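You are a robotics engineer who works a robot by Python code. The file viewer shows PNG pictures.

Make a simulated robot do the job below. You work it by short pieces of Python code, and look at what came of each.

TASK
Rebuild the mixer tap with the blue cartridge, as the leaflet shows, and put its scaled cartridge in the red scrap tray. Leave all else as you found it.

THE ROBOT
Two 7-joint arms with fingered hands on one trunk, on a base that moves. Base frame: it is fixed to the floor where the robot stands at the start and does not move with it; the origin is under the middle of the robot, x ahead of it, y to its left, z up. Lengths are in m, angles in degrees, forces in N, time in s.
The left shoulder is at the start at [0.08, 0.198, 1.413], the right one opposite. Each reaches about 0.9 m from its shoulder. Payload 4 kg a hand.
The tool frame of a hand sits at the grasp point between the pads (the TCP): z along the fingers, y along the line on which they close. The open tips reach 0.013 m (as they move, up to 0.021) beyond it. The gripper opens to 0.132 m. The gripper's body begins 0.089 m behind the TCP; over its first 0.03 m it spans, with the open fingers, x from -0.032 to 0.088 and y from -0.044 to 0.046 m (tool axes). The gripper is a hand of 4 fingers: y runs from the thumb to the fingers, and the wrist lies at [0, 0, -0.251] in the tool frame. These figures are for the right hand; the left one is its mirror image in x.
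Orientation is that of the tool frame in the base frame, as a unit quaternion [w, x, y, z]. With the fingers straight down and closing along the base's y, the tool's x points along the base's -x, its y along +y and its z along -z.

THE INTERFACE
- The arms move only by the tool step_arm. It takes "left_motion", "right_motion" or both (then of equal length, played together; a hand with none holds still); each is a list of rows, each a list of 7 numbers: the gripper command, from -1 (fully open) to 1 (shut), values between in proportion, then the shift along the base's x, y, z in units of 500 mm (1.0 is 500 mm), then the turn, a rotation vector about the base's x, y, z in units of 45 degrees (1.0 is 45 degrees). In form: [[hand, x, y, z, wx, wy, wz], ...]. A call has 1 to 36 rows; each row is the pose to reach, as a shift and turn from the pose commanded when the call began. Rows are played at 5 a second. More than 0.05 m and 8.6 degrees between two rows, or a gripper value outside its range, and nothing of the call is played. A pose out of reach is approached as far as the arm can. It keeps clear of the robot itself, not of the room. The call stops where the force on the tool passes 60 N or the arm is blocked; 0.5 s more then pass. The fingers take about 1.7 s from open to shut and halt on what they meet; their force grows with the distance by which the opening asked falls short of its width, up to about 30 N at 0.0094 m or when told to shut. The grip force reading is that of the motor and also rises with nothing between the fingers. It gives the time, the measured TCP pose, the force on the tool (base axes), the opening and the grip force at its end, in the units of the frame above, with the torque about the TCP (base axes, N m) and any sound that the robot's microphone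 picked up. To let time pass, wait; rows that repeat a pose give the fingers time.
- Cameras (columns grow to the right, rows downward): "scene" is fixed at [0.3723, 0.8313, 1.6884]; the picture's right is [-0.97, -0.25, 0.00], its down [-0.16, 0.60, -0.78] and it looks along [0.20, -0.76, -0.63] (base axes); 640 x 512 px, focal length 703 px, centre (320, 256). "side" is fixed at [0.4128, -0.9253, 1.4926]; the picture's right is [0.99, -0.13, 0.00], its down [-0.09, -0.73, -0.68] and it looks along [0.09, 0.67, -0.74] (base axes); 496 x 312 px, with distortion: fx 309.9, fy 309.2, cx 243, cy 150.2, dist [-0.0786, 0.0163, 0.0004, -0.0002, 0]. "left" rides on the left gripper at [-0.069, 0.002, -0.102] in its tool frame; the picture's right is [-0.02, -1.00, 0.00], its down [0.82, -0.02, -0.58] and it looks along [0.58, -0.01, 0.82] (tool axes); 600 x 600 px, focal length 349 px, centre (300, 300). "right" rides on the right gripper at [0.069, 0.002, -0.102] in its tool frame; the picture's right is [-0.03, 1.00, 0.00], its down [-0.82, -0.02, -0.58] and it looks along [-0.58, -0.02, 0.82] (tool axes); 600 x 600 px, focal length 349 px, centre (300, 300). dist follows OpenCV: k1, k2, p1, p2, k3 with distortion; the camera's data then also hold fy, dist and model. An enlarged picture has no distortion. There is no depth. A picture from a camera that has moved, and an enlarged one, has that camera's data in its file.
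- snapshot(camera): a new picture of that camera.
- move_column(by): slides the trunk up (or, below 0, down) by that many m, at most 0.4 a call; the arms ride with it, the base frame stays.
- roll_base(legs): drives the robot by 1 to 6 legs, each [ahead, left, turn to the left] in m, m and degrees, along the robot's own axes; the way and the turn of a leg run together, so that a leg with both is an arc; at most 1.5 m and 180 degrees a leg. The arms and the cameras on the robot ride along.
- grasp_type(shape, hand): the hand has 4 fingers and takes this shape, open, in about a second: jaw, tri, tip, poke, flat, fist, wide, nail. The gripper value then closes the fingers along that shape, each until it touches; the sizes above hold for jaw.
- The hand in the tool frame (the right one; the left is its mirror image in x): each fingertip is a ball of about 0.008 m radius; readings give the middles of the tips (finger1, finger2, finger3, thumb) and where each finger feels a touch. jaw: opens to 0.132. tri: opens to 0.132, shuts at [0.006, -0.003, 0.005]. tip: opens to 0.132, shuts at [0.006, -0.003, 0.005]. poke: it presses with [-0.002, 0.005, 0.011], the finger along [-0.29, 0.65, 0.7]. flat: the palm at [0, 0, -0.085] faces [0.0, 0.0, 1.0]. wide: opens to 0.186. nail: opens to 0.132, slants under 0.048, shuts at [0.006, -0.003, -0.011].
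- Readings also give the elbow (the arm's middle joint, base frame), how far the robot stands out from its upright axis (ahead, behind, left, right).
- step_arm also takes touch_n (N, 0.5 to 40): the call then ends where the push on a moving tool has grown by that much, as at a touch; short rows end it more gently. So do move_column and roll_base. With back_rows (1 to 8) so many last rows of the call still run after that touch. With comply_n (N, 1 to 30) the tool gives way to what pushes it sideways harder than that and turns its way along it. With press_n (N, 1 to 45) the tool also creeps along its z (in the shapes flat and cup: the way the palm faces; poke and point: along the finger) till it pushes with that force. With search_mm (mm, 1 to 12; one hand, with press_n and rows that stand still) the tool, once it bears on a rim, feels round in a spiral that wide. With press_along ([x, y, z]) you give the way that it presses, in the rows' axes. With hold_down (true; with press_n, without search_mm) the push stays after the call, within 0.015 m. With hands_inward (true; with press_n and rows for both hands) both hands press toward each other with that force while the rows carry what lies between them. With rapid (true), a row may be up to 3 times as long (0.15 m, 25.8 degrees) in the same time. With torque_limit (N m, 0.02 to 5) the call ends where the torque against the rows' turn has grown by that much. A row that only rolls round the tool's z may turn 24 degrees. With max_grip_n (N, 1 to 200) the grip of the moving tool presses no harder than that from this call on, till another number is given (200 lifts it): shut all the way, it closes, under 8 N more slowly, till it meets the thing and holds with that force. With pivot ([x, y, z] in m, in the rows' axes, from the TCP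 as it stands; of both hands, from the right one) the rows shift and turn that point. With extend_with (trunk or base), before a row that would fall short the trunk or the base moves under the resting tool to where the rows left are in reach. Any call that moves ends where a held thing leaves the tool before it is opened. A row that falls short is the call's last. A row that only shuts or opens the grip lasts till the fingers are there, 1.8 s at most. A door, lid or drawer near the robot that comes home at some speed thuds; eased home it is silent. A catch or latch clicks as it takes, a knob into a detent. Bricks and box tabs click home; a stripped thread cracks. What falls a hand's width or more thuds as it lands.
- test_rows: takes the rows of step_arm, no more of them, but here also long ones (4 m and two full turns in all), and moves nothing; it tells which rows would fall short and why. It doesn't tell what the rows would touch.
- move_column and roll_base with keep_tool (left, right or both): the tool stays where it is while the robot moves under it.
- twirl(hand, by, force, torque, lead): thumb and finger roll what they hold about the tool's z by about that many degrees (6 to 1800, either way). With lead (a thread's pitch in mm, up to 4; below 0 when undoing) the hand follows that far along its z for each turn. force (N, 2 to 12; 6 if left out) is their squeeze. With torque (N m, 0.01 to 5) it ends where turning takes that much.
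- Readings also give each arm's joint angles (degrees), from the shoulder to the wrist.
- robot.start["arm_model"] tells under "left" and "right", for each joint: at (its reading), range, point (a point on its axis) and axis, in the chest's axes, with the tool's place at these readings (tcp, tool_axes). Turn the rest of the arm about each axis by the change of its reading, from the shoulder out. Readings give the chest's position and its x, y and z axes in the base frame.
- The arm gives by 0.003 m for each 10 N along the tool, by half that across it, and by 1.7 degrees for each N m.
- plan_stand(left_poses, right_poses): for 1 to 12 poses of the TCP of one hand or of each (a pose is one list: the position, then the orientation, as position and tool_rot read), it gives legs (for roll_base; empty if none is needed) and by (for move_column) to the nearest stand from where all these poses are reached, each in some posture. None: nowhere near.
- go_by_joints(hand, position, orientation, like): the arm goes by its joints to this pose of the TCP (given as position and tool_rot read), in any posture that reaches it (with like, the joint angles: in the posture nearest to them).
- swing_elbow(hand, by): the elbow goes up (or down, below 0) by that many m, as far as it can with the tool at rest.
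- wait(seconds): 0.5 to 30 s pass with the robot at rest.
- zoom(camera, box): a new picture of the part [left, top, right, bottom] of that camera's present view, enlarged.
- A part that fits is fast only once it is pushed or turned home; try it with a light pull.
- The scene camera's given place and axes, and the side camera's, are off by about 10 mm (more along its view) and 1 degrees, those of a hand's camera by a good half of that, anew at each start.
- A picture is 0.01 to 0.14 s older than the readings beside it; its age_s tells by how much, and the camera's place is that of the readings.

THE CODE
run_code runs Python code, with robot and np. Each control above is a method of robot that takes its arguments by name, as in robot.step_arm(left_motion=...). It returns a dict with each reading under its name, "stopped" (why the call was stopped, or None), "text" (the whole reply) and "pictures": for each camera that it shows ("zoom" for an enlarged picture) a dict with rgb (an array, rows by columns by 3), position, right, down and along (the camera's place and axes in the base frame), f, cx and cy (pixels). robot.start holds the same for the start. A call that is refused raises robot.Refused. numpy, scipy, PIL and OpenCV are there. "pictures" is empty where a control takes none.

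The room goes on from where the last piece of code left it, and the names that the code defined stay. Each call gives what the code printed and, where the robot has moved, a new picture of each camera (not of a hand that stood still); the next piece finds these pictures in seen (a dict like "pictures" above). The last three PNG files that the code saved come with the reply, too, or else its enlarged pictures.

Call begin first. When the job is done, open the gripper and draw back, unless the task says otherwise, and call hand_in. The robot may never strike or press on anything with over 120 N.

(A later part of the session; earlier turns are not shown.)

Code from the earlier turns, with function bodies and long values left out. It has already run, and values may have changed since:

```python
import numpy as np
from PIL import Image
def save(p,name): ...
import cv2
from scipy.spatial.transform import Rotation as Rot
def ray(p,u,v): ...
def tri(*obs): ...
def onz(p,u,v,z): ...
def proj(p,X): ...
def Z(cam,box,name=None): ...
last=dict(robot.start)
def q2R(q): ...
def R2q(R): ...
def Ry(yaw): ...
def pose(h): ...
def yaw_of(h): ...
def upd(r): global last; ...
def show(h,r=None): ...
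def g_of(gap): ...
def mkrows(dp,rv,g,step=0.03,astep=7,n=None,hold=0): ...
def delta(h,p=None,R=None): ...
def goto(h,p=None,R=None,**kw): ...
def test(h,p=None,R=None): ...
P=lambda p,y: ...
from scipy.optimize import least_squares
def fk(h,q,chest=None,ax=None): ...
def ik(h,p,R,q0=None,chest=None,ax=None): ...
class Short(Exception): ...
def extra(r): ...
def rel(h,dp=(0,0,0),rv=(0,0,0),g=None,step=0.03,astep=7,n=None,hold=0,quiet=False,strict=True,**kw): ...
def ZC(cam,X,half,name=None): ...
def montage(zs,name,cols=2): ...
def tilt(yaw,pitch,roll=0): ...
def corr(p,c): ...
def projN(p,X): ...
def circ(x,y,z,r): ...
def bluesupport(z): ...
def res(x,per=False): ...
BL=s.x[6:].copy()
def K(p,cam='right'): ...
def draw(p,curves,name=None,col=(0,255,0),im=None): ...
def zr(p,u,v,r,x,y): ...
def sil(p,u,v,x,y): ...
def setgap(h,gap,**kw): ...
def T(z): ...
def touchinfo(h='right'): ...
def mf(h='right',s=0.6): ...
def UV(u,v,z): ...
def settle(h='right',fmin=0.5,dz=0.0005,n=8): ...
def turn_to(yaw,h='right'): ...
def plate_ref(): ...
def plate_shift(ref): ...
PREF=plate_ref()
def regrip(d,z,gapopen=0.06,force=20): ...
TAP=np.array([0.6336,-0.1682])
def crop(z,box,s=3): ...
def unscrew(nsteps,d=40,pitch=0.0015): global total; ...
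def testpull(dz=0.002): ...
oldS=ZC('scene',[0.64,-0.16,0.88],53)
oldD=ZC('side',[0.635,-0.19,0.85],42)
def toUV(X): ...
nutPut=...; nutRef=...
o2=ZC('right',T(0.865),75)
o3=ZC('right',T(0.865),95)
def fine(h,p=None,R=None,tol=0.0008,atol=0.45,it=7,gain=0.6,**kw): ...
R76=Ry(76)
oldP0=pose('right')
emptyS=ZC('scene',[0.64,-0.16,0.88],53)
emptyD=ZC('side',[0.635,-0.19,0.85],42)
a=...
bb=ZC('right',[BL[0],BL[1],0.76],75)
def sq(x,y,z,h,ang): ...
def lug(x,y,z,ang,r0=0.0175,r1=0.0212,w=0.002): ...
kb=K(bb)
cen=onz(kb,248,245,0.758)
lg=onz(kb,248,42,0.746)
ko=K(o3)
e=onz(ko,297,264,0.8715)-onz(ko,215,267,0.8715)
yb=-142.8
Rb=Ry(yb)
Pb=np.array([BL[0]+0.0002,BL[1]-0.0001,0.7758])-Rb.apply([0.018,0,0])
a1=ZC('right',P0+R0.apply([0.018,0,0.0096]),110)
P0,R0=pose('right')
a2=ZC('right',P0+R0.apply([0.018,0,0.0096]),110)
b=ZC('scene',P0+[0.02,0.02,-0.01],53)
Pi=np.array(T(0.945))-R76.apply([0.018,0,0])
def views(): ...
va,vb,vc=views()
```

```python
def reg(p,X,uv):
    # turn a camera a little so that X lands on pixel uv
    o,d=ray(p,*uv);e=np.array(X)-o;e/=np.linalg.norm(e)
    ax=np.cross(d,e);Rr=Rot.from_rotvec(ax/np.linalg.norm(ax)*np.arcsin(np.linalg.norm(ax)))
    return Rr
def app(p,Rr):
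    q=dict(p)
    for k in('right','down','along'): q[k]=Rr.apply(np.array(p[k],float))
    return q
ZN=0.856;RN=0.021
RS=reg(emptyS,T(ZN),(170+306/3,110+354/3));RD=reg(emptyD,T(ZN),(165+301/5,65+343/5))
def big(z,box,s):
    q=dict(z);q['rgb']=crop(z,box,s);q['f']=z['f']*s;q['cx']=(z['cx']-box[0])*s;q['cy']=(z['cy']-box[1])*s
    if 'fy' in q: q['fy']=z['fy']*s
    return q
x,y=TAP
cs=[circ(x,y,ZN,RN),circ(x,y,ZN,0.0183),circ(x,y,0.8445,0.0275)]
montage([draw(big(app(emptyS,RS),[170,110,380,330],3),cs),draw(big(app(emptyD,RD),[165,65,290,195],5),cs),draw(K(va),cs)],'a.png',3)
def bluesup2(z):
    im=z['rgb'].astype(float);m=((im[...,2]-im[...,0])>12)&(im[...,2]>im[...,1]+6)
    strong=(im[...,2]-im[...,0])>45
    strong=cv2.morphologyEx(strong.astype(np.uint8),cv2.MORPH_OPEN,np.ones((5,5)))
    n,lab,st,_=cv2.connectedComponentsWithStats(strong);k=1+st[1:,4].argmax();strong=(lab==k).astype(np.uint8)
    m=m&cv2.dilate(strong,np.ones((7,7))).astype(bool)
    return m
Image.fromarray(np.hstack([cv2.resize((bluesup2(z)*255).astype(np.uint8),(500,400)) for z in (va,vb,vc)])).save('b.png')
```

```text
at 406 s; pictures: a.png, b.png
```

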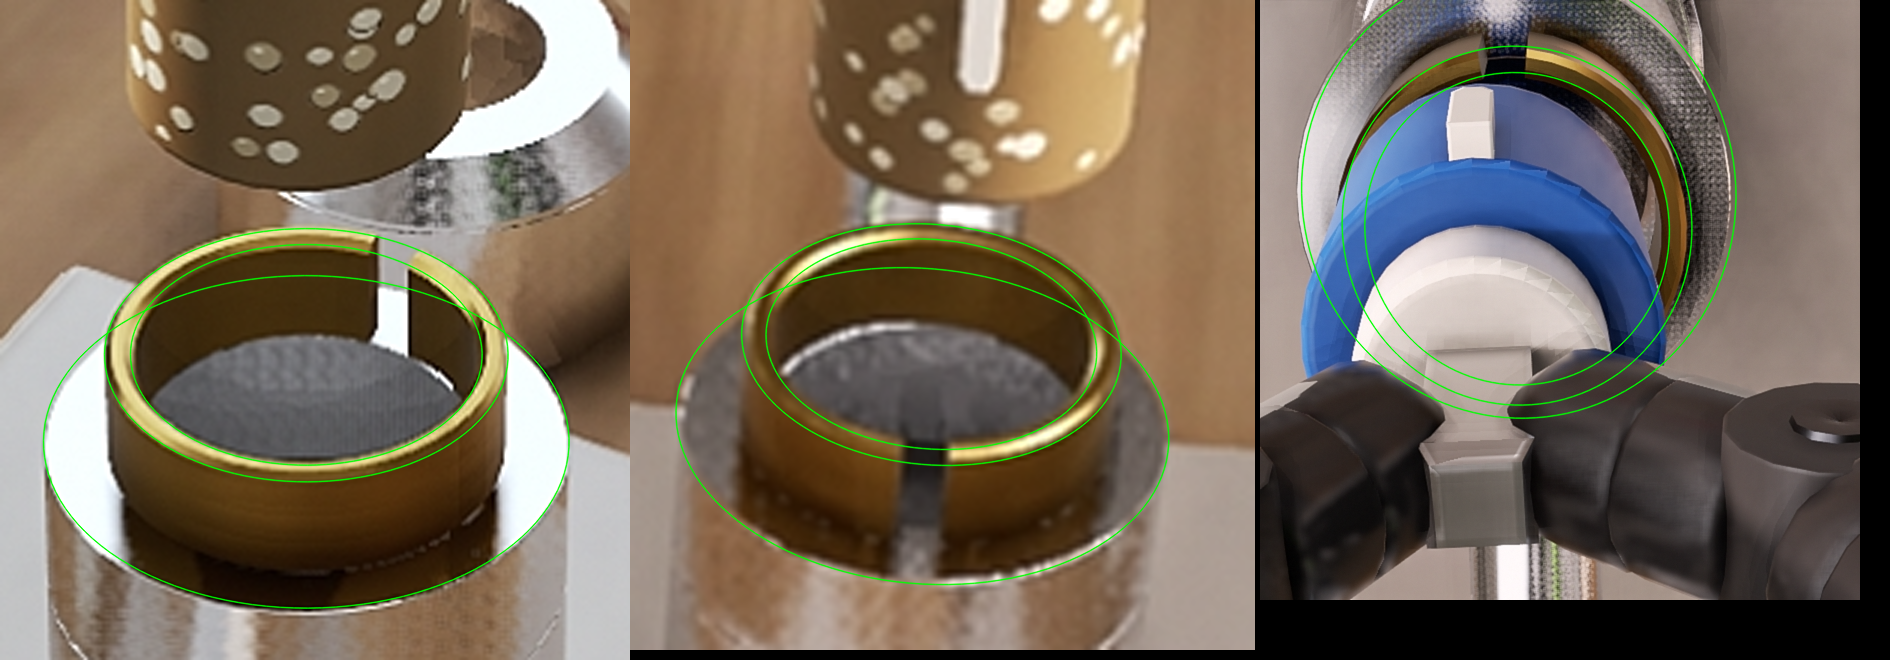

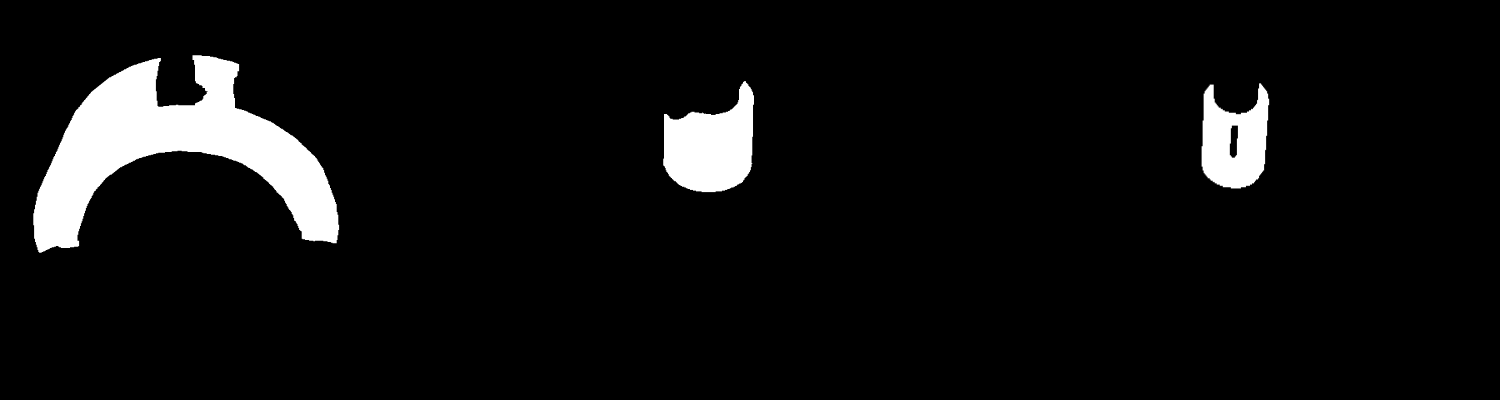

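```python
def cyl(p,tx,ty,h,r):
    Rr=Rot.from_rotvec([-ty,tx,0]);return np.array(p)+Rr.apply(circ(0,0,h,r))
def fitblue(vb,vc,va=None,z0=0.862,full=True):
    obs=[]
    for p,m in ((app(vb,RS),bluesup2(vb)),(app(vc,RD),bluesup2(vc))):
        v,u=np.nonzero(m);pts=np.c_[u,v]+0.5
        an=np.radians(np.arange(-8,189,6));D=np.c_[np.cos(an),np.sin(an)]
        obs.append((p,D,(pts@D.T).max(0)+0.3))
    def res(x):
        X=np.r_[cyl(x[:3],x[3],x[4],0,x[5]-0.0007),cyl(x[:3],x[3],x[4],0.0008,x[5]),cyl(x[:3],x[3],x[4],0.0318,x[5])];o=[]
        for p,D,s in obs: o.append((projN(p,X)@D.T).max(0)-s)
        return np.concatenate(o)
    s=least_squares(res,[TAP[0],TAP[1],z0,0,0,0.0175],x_scale=0.01,loss='soft_l1',f_scale=0.7)
    d=s.x[:3]-T(ZN);print('foot offset uv',toUV(d)*1000,'tilt(top toward) uv deg',np.degrees(toUV([s.x[3],s.x[4],0]))[:2],'r',s.x[5],'rms',np.sqrt((s.fun**2).mean()))
    return s.x
xb=fitblue(vb,vc)
cs=[cyl(xb[:3],xb[3],xb[4],h,r) for h,r in((0,0.0175),(0.0325,0.0175),(0.0425,0.012))]
montage([draw(K(va),cs),draw(big(app(vb,RS),[170,90,380,310],3),cs),draw(big(app(vc,RD),[165,55,290,185],5),cs)],'a.png',3)
```

```text
foot offset uv [ 2.7075 -0.7711  5.0826] tilt(top toward) uv deg [-2.1095  0.3835] r 0.017490699692365587 rms 0.3692431819790187
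at 406 s; pictures: a.png
```

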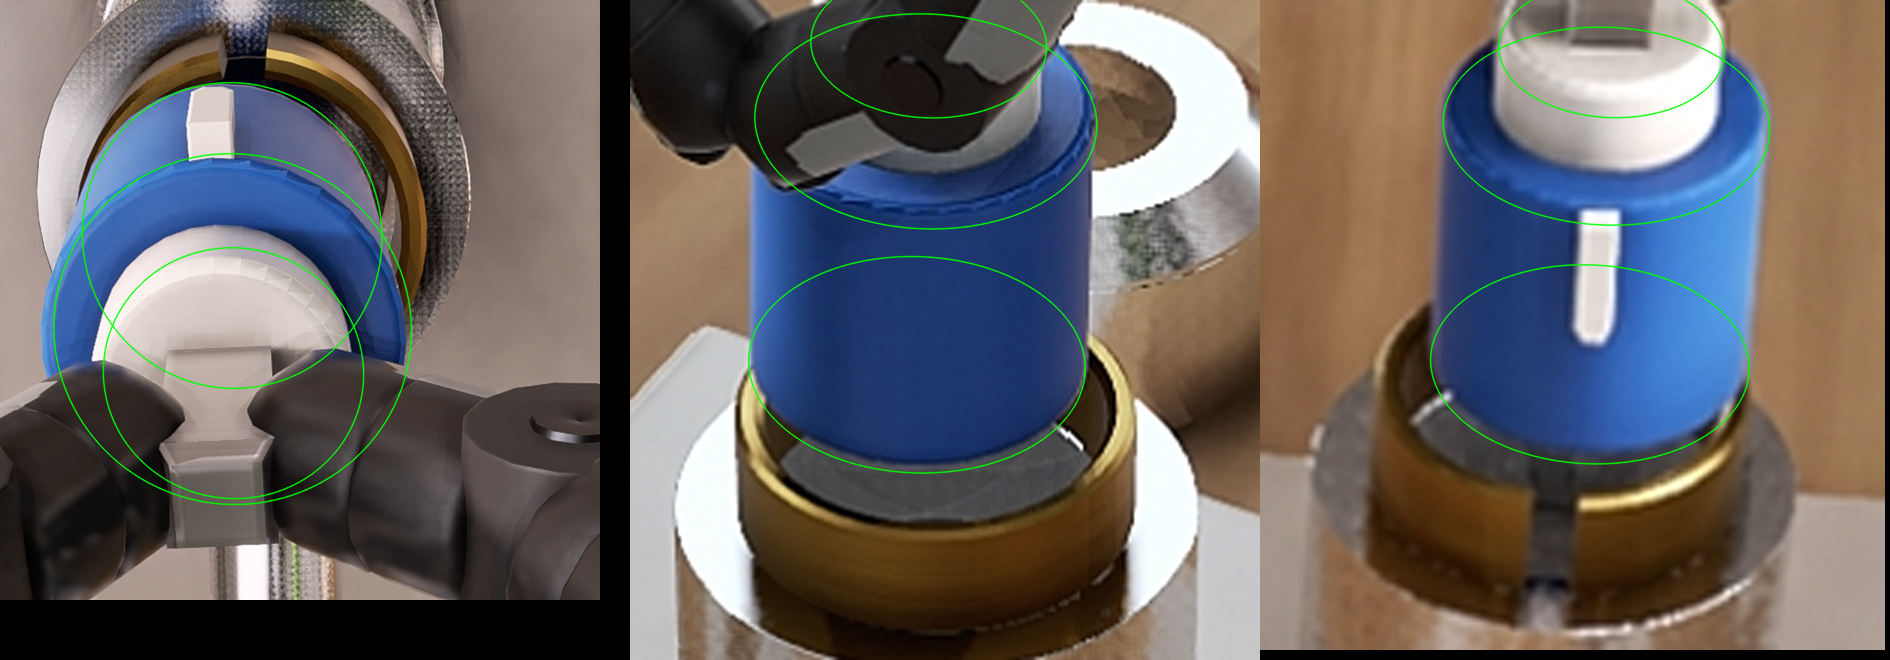

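```python
eu=UV(1,0,0);ev=UV(0,1,0)
P0,R0=pose('right');piv=xb[:3]-P0
rel('right',UV(-0.0027,0.0008,0),rv=ev*1.5,n=3,hold=1,pivot=list(map(float,piv)))
va,vb,vc=views();xb=fitblue(vb,vc)
```

```text
right t 407.2 p [0.6376, -0.1501, 0.9227] ypr [75.9 -0.2  1.4] F [-0.3, -0.5, -0.6] T [0.0, -0.02, -0.03] gap 0.0021 gf 18.2 stop None
foot offset uv [ 0.6385 -0.3282  5.0565] tilt(top toward) uv deg [-0.7819  0.2665] r 0.01739040199917748 rms 0.27607080658737837
at 407 s; pictures: scene, side, a.png
```

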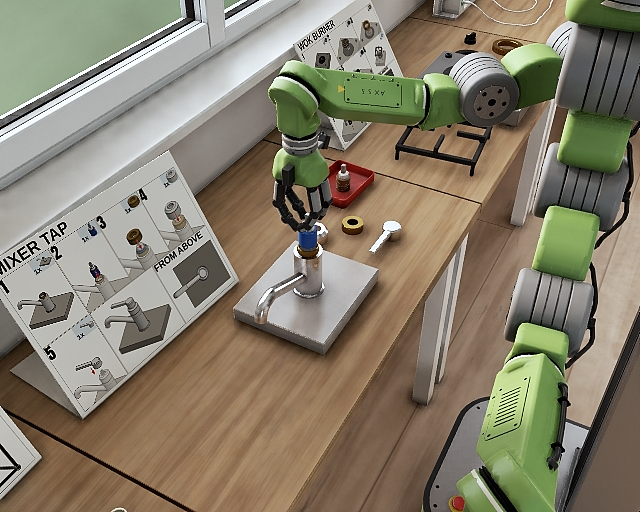

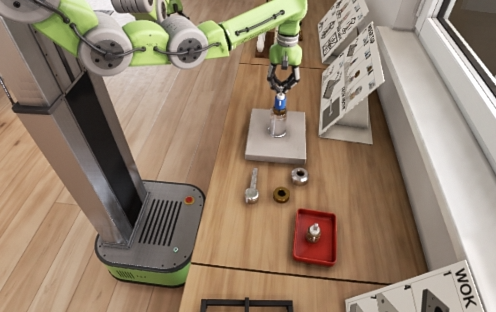

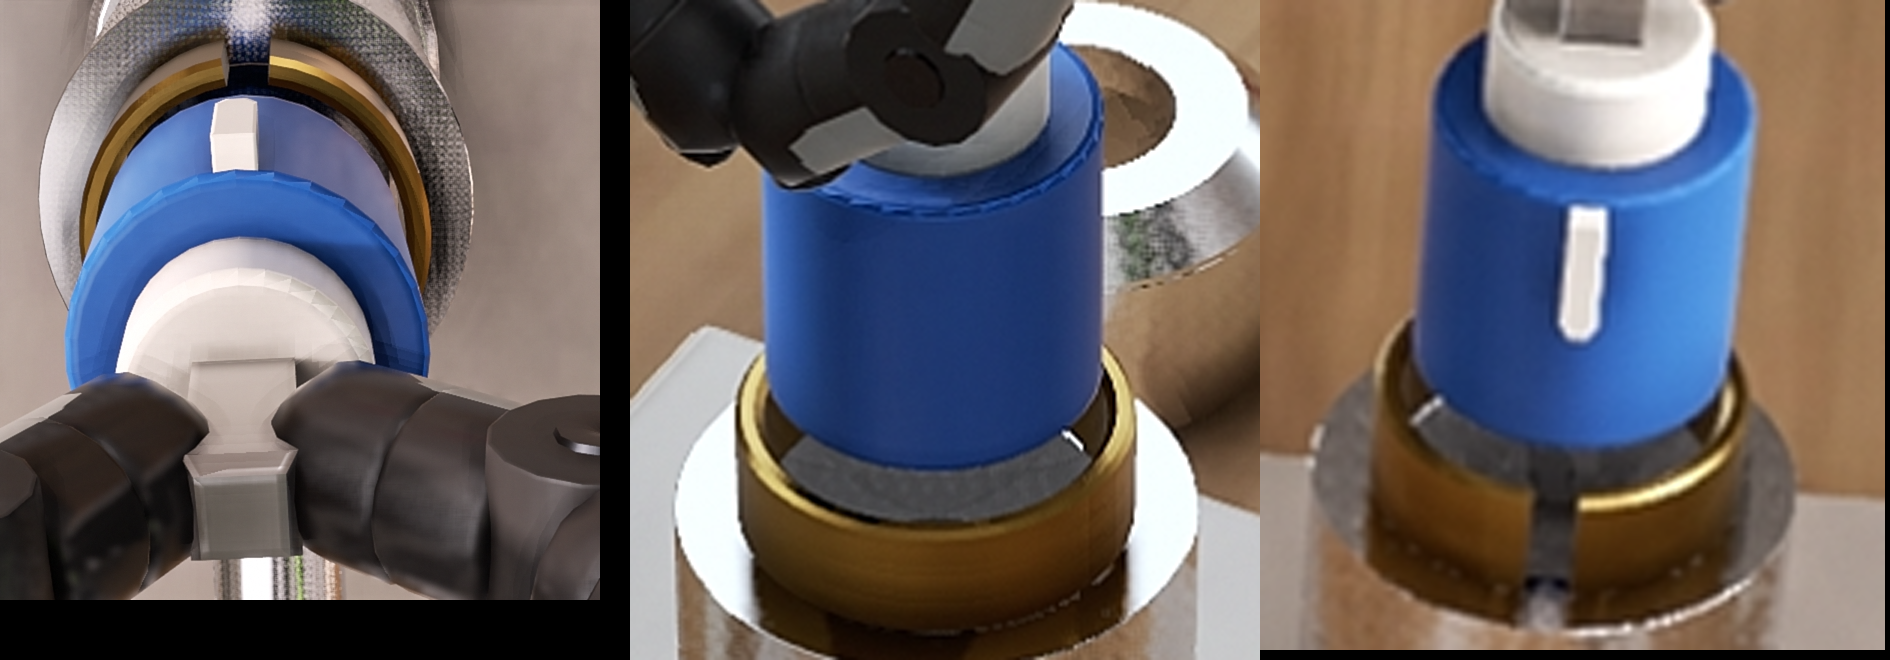

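```python
rel('right',UV(-0.0005,0.0003,-0.003),n=3,hold=1,touch_n=3)
r=rel('right',[0,0,-0.014],step=0.001,hold=1,touch_n=3);print(mf())
va,vb,vc=views()
```

```text
right t 408.2 p [0.638, -0.1518, 0.92] ypr [75.9 -0.2  1.4] F [-0.2, -0.6, -0.5] T [-0.01, 0.02, 0.02] gap 0.0021 gf 17.9 stop None
right t 411.4 p [0.6359, -0.1498, 0.9058] ypr [75.9 -0.2  1.4] F [0.1, -0.8, -0.5] T [0.01, -0.03, 0.0] gap 0.0021 gf 18.1 stop None
[ 0.46 -0.1  -0.27]
at 412 s; pictures: scene, right, side, a.png
```

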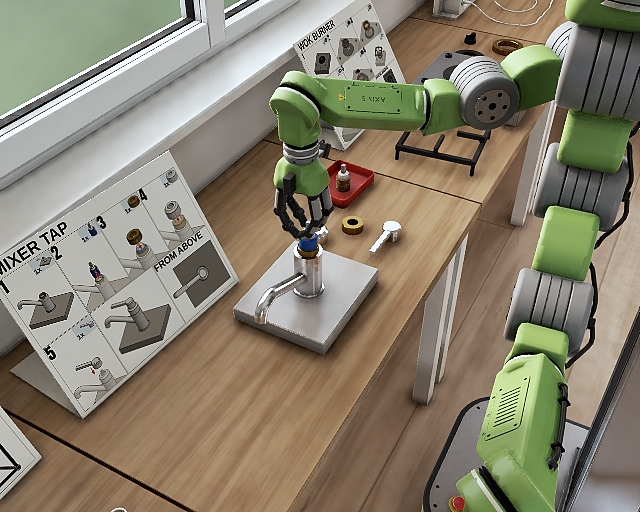

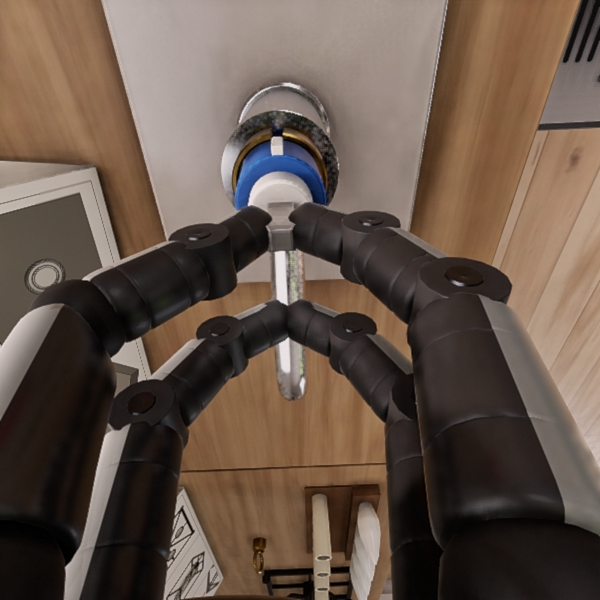

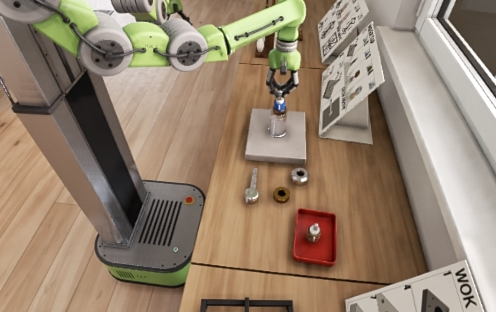

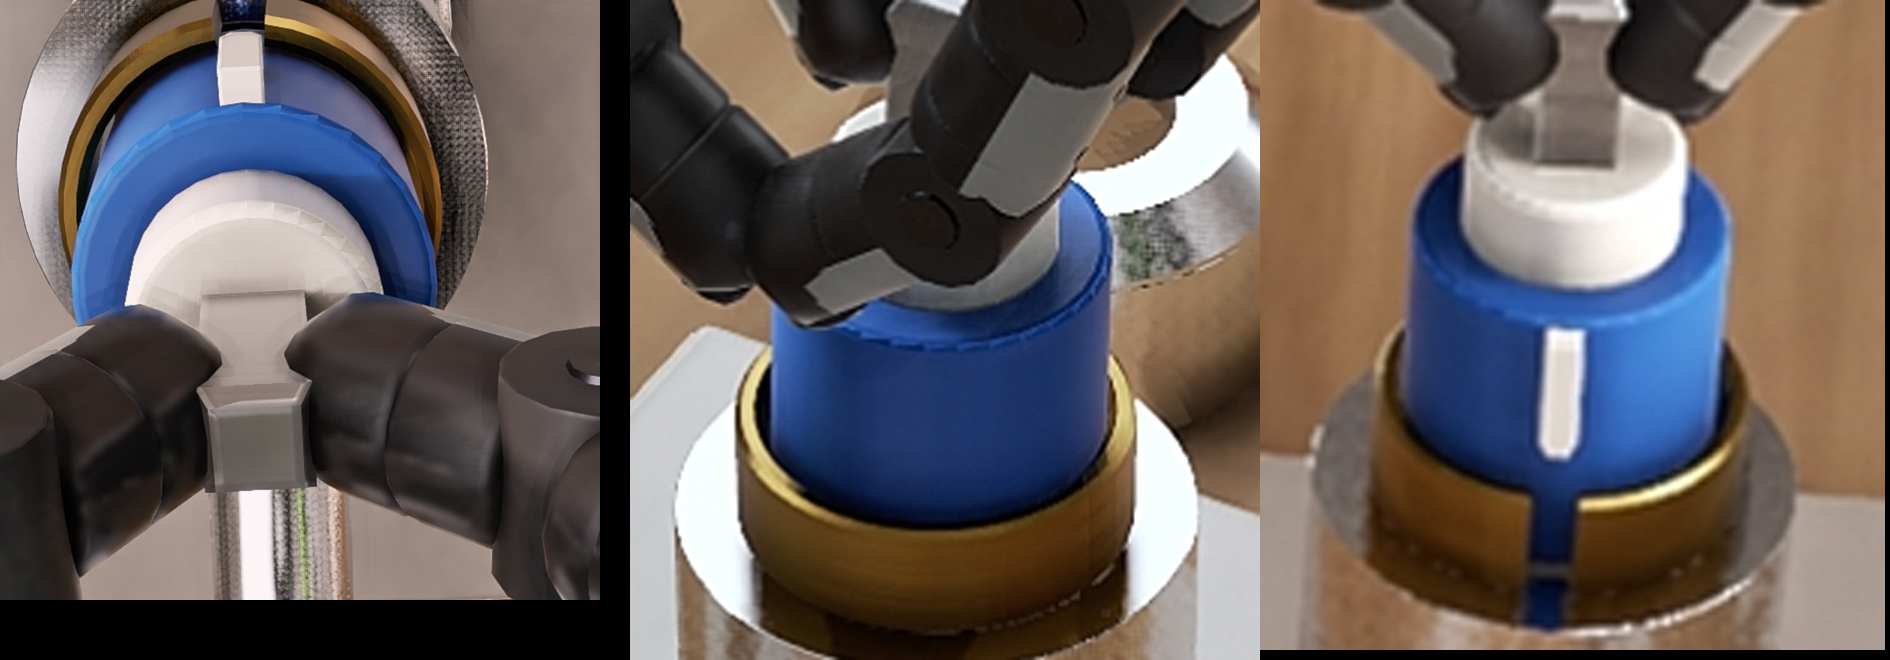

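```python
r=rel('right',UV(0.0003,0,-0.021),step=0.001,hold=1,touch_n=4);print(mf(),last['right_position'],oldP0[0])
va,vb,vc=views()
```

```text
right t 417.0 p [0.637, -0.1513, 0.8877] ypr [75.9 -0.1  1.5] F [1.2, -0.9, -0.2] T [-0.05, 0.02, 0.02] gap 0.0022 gf 17.8 stop stopped in row 22 (right hand): the force on the tool changed by as much as was asked; the commanded pose now lies on the row's line, as far along as the tool got
[0.28 0.21 1.05] [0.6369, -0.1513, 0.8878] [ 0.6402 -0.1507  0.8897]
at 418 s; pictures: scene, right, side, a.png
```

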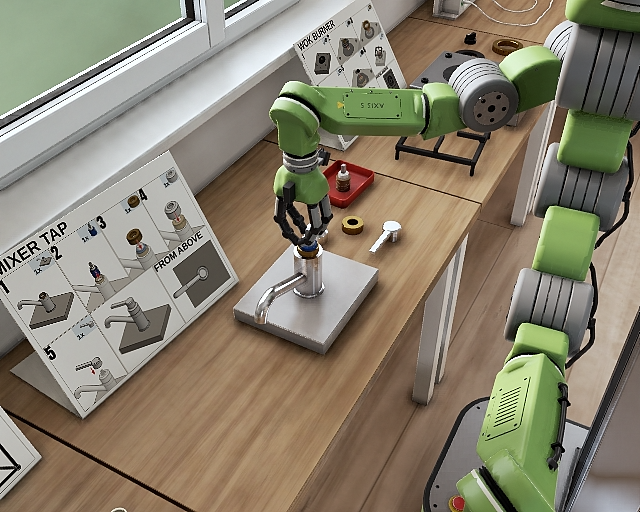

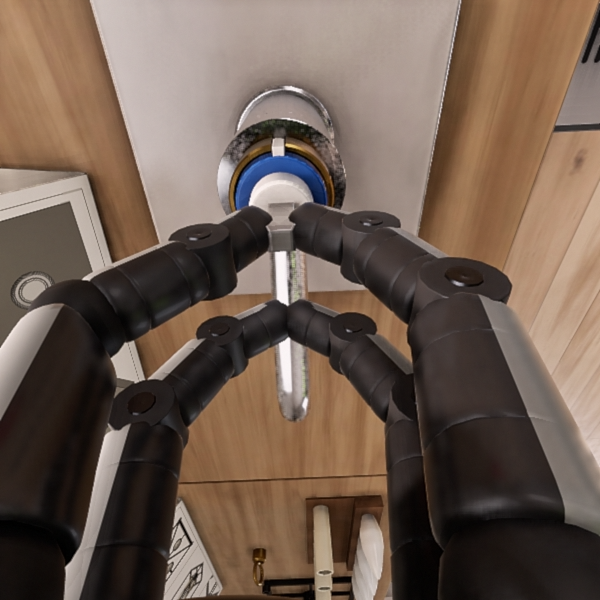

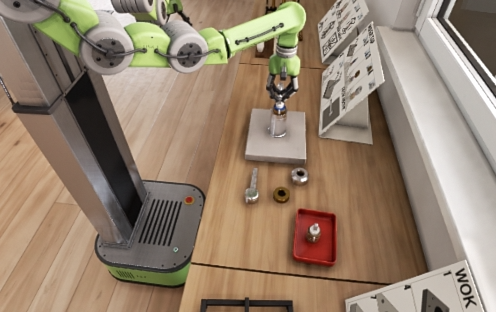

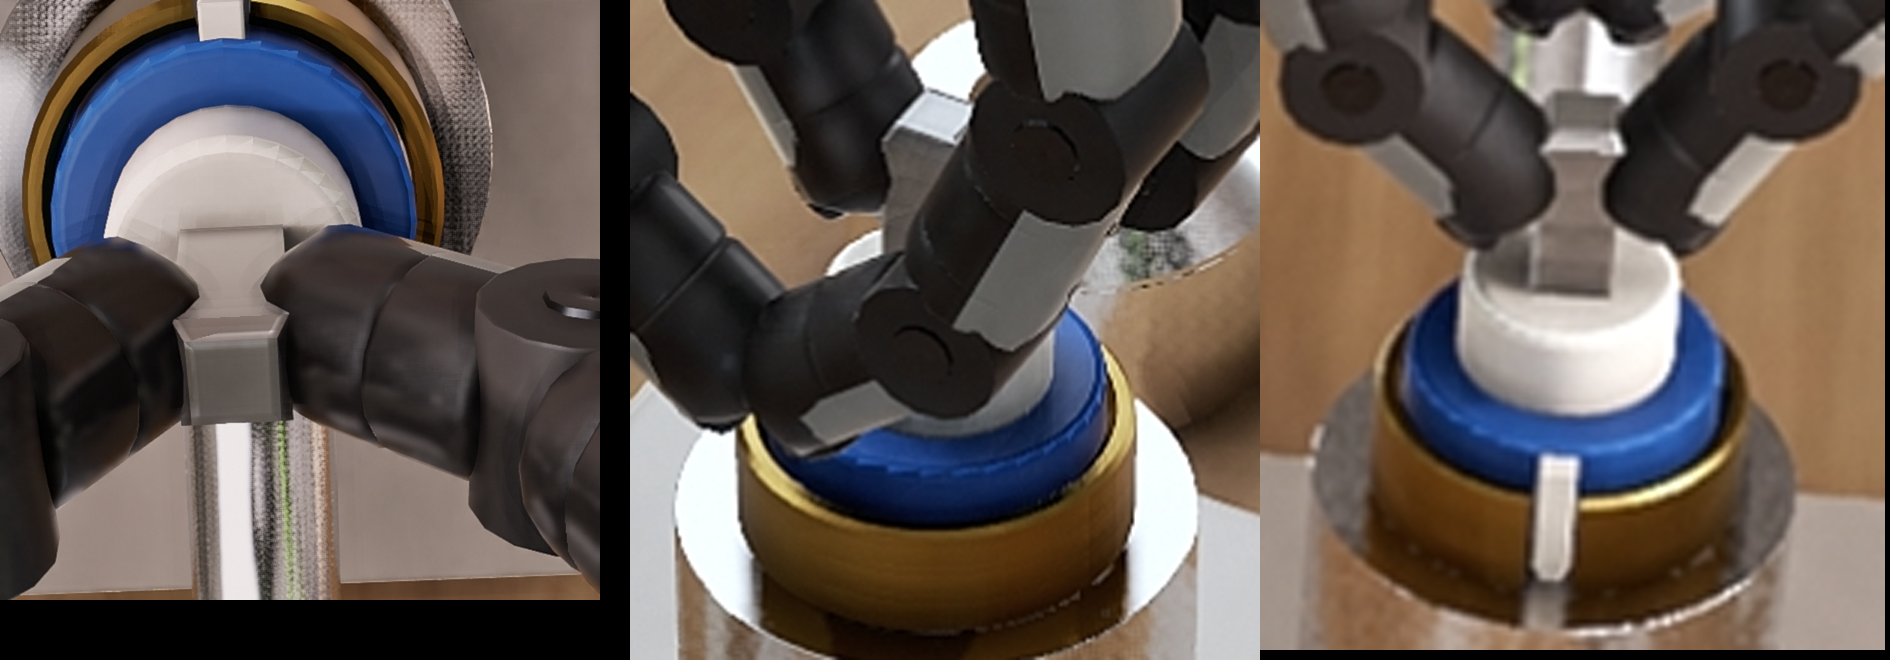

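```python
rel('right',[0,0,-0.001],hold=2);print(mf());rel('right',[0,0,0.0008],hold=1,quiet=True)
rel('right',g=g_of(0.02),hold=2); rel('right',g=g_of(0.054),hold=2)
rel('right',[0,0,0.045],step=0.012)
newS=ZC('scene',[0.64,-0.16,0.88],53);newD=ZC('side',[0.635,-0.19,0.85],42)
montage([crop(oldS,[170,110,380,330]),crop(newS,[170,110,380,330]),crop(oldD,[165,65,290,195],5),crop(newD,[165,65,290,195],5)],'a.png',2);print(plate_shift(PREF))
```

```text
right t 418.3 p [0.6371, -0.151, 0.8874] ypr [75.7 -0.1  1.5] F [0.5, 0.1, 3.7] T [-0.04, 0.02, 0.04] gap 0.0022 gf 18.0 stop None
[0.45 0.82 3.03]
right t 421.0 p [0.6364, -0.1502, 0.887] ypr [75.8 -0.3  1.5] F [0.2, -0.5, 0.6] T [-0.01, 0.04, 0.02] gap 0.0193 gf 0.0 stop None
right t 422.4 p [0.6364, -0.1502, 0.887] ypr [75.8 -0.3  1.5] F [-0.1, -1.1, -0.4] T [-0.01, -0.02, 0.05] gap 0.0531 gf 0.0 stop None
right t 423.6 p [0.6384, -0.1507, 0.9337] ypr [75.8 -0.2  1.4] F [0.8, -0.1, -0.7] T [0.0, 0.04, 0.02] gap 0.0531 gf 0.0 stop None
[(0, 0, 1.0), (0, 0, 0.99), (0, 0, 1.0)]
at 424 s; pictures: scene, right, side, a.png
```

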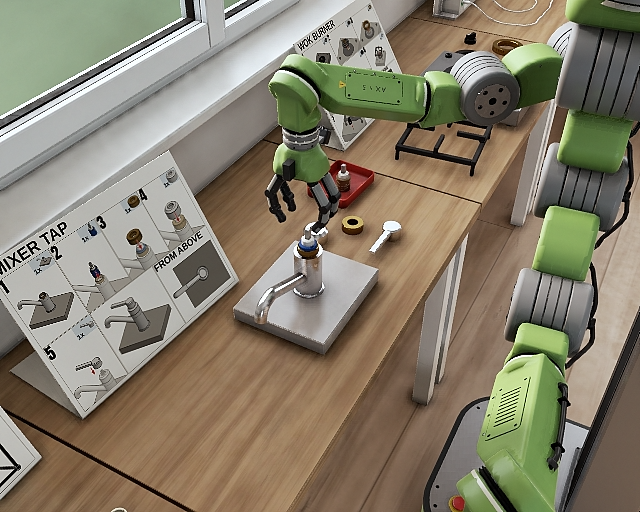

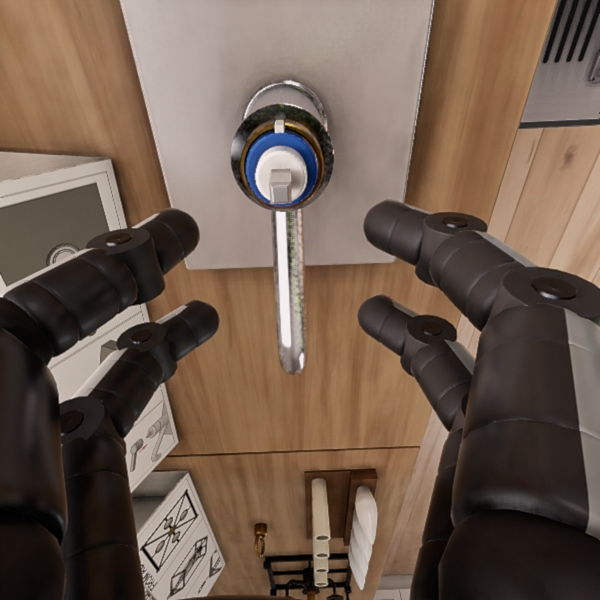

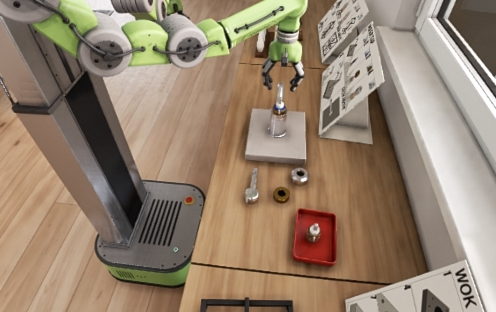

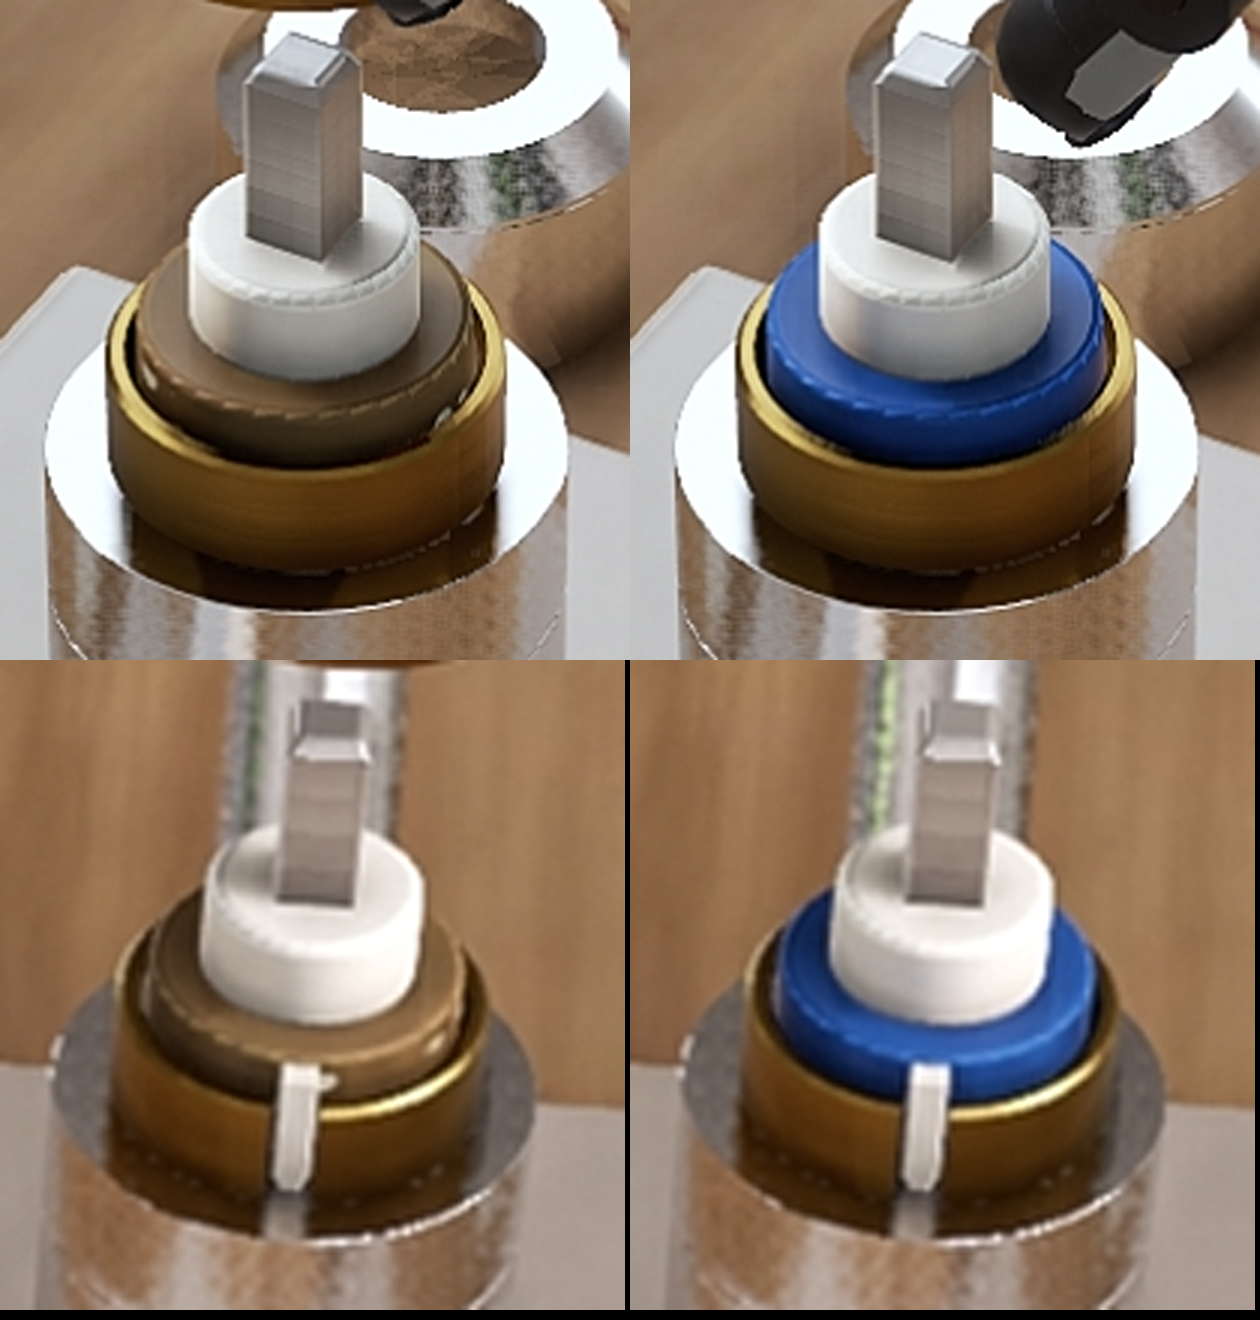

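```python
pn=nutPut[0].copy()
kk=K(nutRef);print(onz(kk,262,278,0.734),pn)
goto('right',[pn[0],pn[1],0.92],R76,step=0.025)
fine('right',[pn[0],pn[1],0.765],R76,step=0.025)
fine('right',[pn[0],pn[1],0.7285],R76,step=0.01)
a=ZC('right',pose('right')[0],150);montage([nutRef,a],'a.png')
```

```text
[ 0.5958 -0.4235  0.734 ] [ 0.5976 -0.4197  0.7258]
right t 426.4 p [0.5941, -0.4193, 0.9203] ypr [75.8  0.1 -0.1] F [-0.2, -0.8, 0.3] T [-0.05, 0.0, -0.05] gap 0.0531 gf 0.1 stop None
right t 432.5 p [0.5967, -0.4192, 0.7639] ypr [76.  -0.2  0.3] F [0.7, 0.1, 0.0] T [-0.02, -0.02, 0.03] gap 0.0529 gf 0.1 stop None
right t 435.4 p [0.5977, -0.42, 0.7288] ypr [76.2  0.2 -0.3] F [0.6, 0.8, 0.6] T [-0.03, -0.01, 0.0] gap 0.0529 gf 0.2 stop None
at 435 s; pictures: scene, right, side, a.png
```

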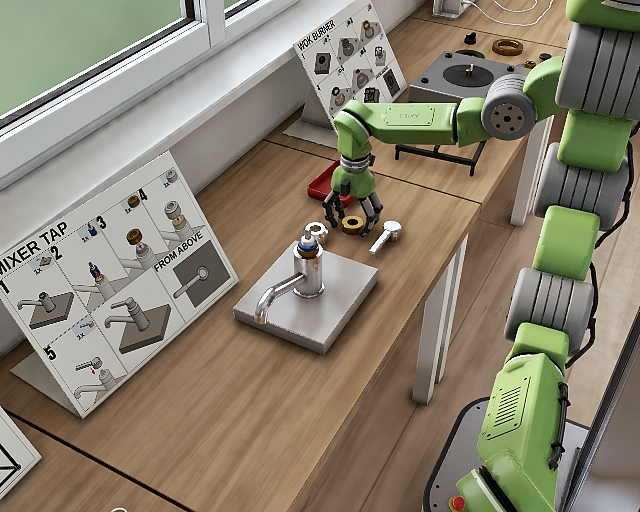

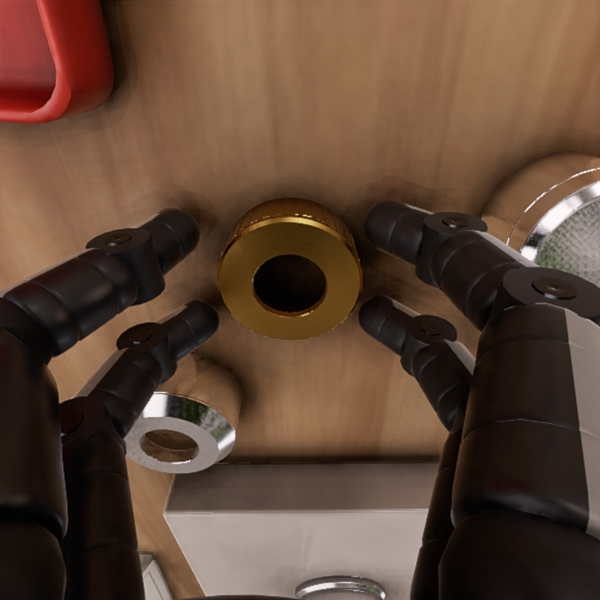

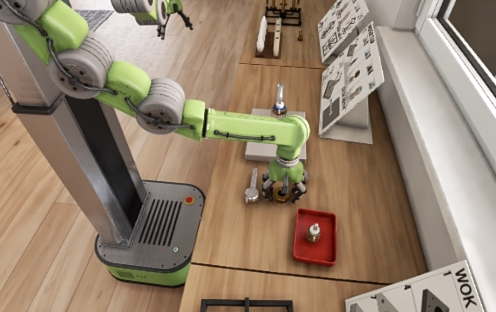

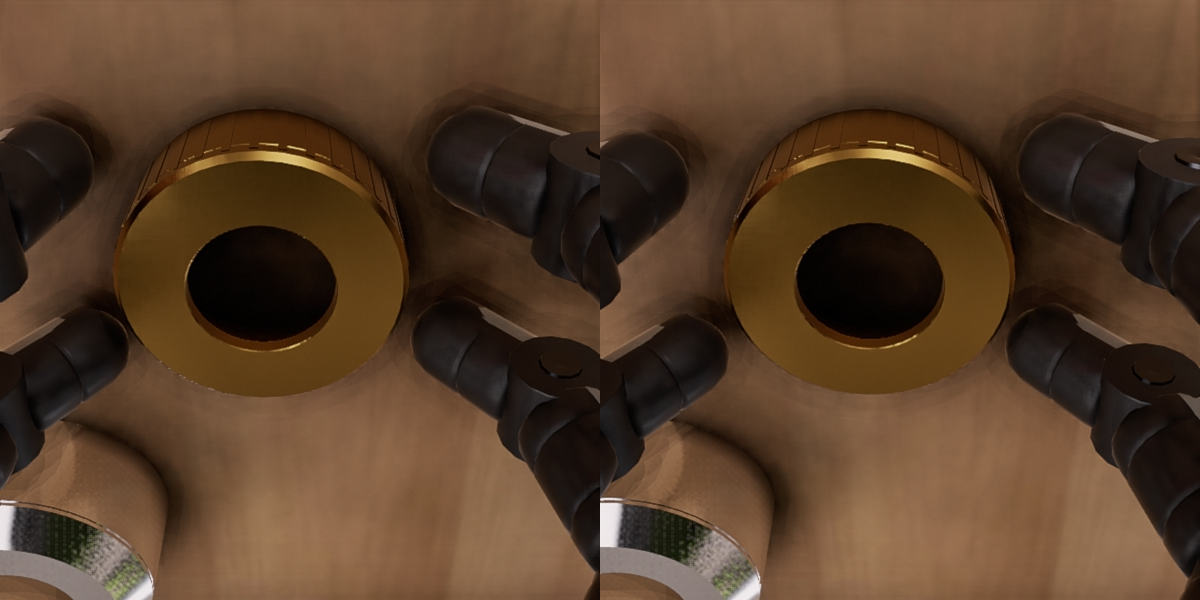

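```python
rel('right',R76.apply([0,0.0012,0]),hold=1,quiet=True)
rel('right',g=1,hold=3,max_grip_n=18);print(last.get('right_touch'),mf())
rel('right',[0,0,0.03],step=0.006);goto('right',[pn[0],pn[1],0.93],step=0.02)
goto('right',T(0.93),R76,step=0.02)
fine('right',T(0.915),R76,step=0.006)
def views(zc=0.88,half=110):
    a=ZC('right',pose('right')[0],half);b=ZC('scene',[0.64,-0.16,0.88],53);c=ZC('side',[0.635,-0.19,0.85],42)
    return a,b,c
SB=[150,20,400,330];DB=[150,10,300,196]
def shot(cs=None,name='a.png',half=110):
    a,b,c=views(half=half);ps=[K(a),big(app(b,RS),SB,2.4),big(app(c,RD),DB,4)]
    montage([draw(p,cs or []) for p in ps],name,3);return ps
zb=last['right_position'][2]-0.0135
ps=shot([circ(*TAP,zb,0.0245),circ(*TAP,zb+0.019,0.0238),circ(*TAP,zb+0.019,0.0128)]);print(last.get('right_touch'))
```

```text
right t 437.9 p [0.5969, -0.4198, 0.7272] ypr [76.2  0.2 -0.3] F [-0.4, 0.1, 0.6] T [-0.01, -0.01, -0.03] gap 0.0316 gf 18.2 stop None
[[0.0146, 0.0189, 0.0052], [-0.0141, 0.0191, 0.004], [-0.0147, -0.02, 0.0048], [0.0162, -0.0193, 0.0037]] [-0.01  0.11 -0.22]
right t 440.0 p [0.5971, -0.4199, 0.7581] ypr [76.2  0.2 -0.3] F [0.3, 0.7, -1.5] T [0.0, 0.03, 0.03] gap 0.0316 gf 18.5 stop None
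right t 442.3 p [0.5998, -0.4195, 0.9317] ypr [76.2  0.2 -0.3] F [0.1, -0.3, -1.1] T [0.01, -0.02, 0.02] gap 0.032 gf 18.0 stop None
right t 445.4 p [0.6323, -0.1678, 0.9288] ypr [76.2  0.   0.2] F [-0.5, 0.1, -1.0] T [-0.04, -0.01, 0.0] gap 0.032 gf 17.7 stop None
right t 446.7 p [0.6334, -0.1688, 0.9147] ypr [75.7  0.   0.2] F [-0.2, -0.1, -1.1] T [0.01, -0.02, 0.02] gap 0.0321 gf 18.1 stop None
[[0.0152, 0.0192, 0.0051], [-0.0146, 0.0188, 0.0039], [-0.0158, -0.0208, 0.0038], [0.0149, -0.0192, 0.0026]]
at 447 s; pictures: scene, right, side, a.png
```

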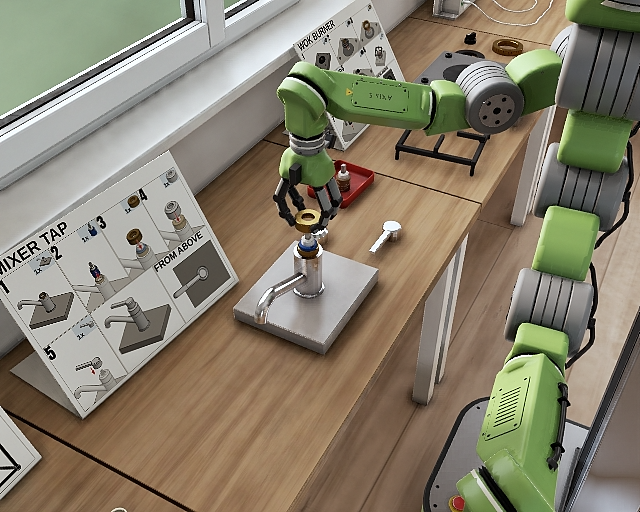

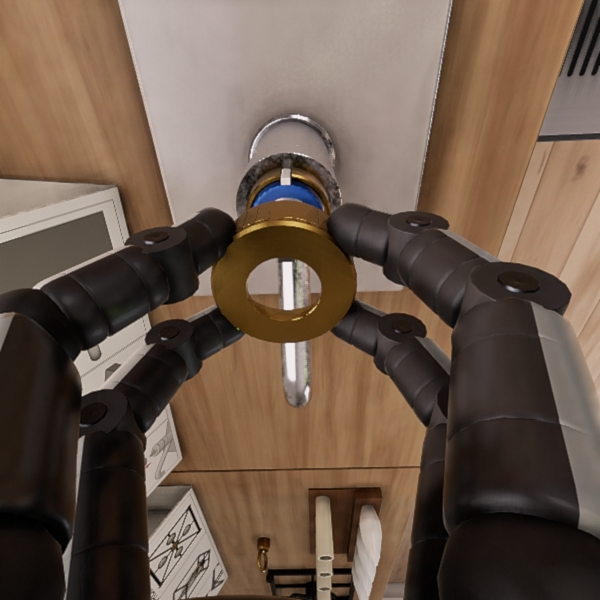

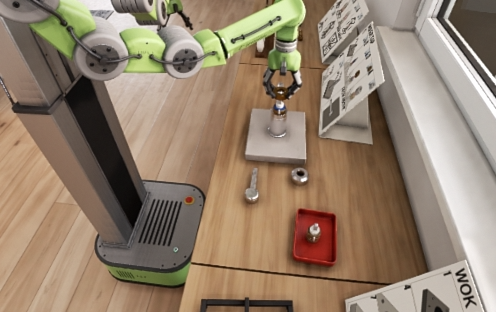

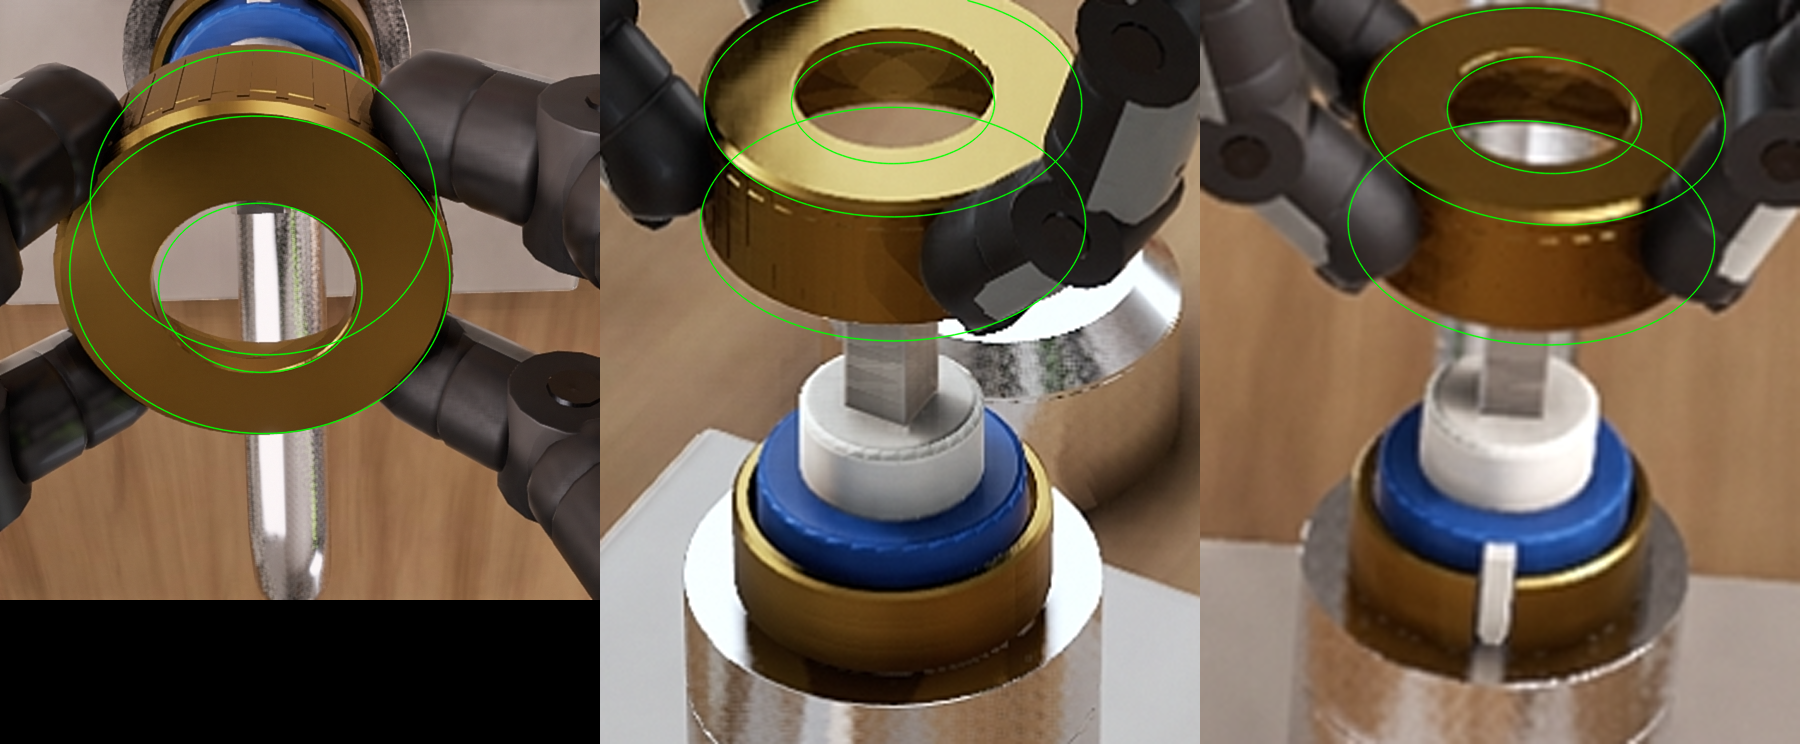

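```python
rel('right',[0,0,-0.042],step=0.003,hold=1,touch_n=3);print(mf())
zb=last['right_position'][2]-0.011
ps=shot([circ(*TAP,zb,0.0245),circ(*TAP,zb+0.019,0.0238),circ(*TAP,zb+0.019,0.0128)])
```

```text
right t 450.2 p [0.6322, -0.1686, 0.8718] ypr [75.7  0.   0.2] F [0.4, -0.8, -1.0] T [0.0, 0.0, 0.0] gap 0.0321 gf 18.4 stop None
[ 0.09  0.14 -0.39]
at 451 s; pictures: scene, right, side, a.png
```

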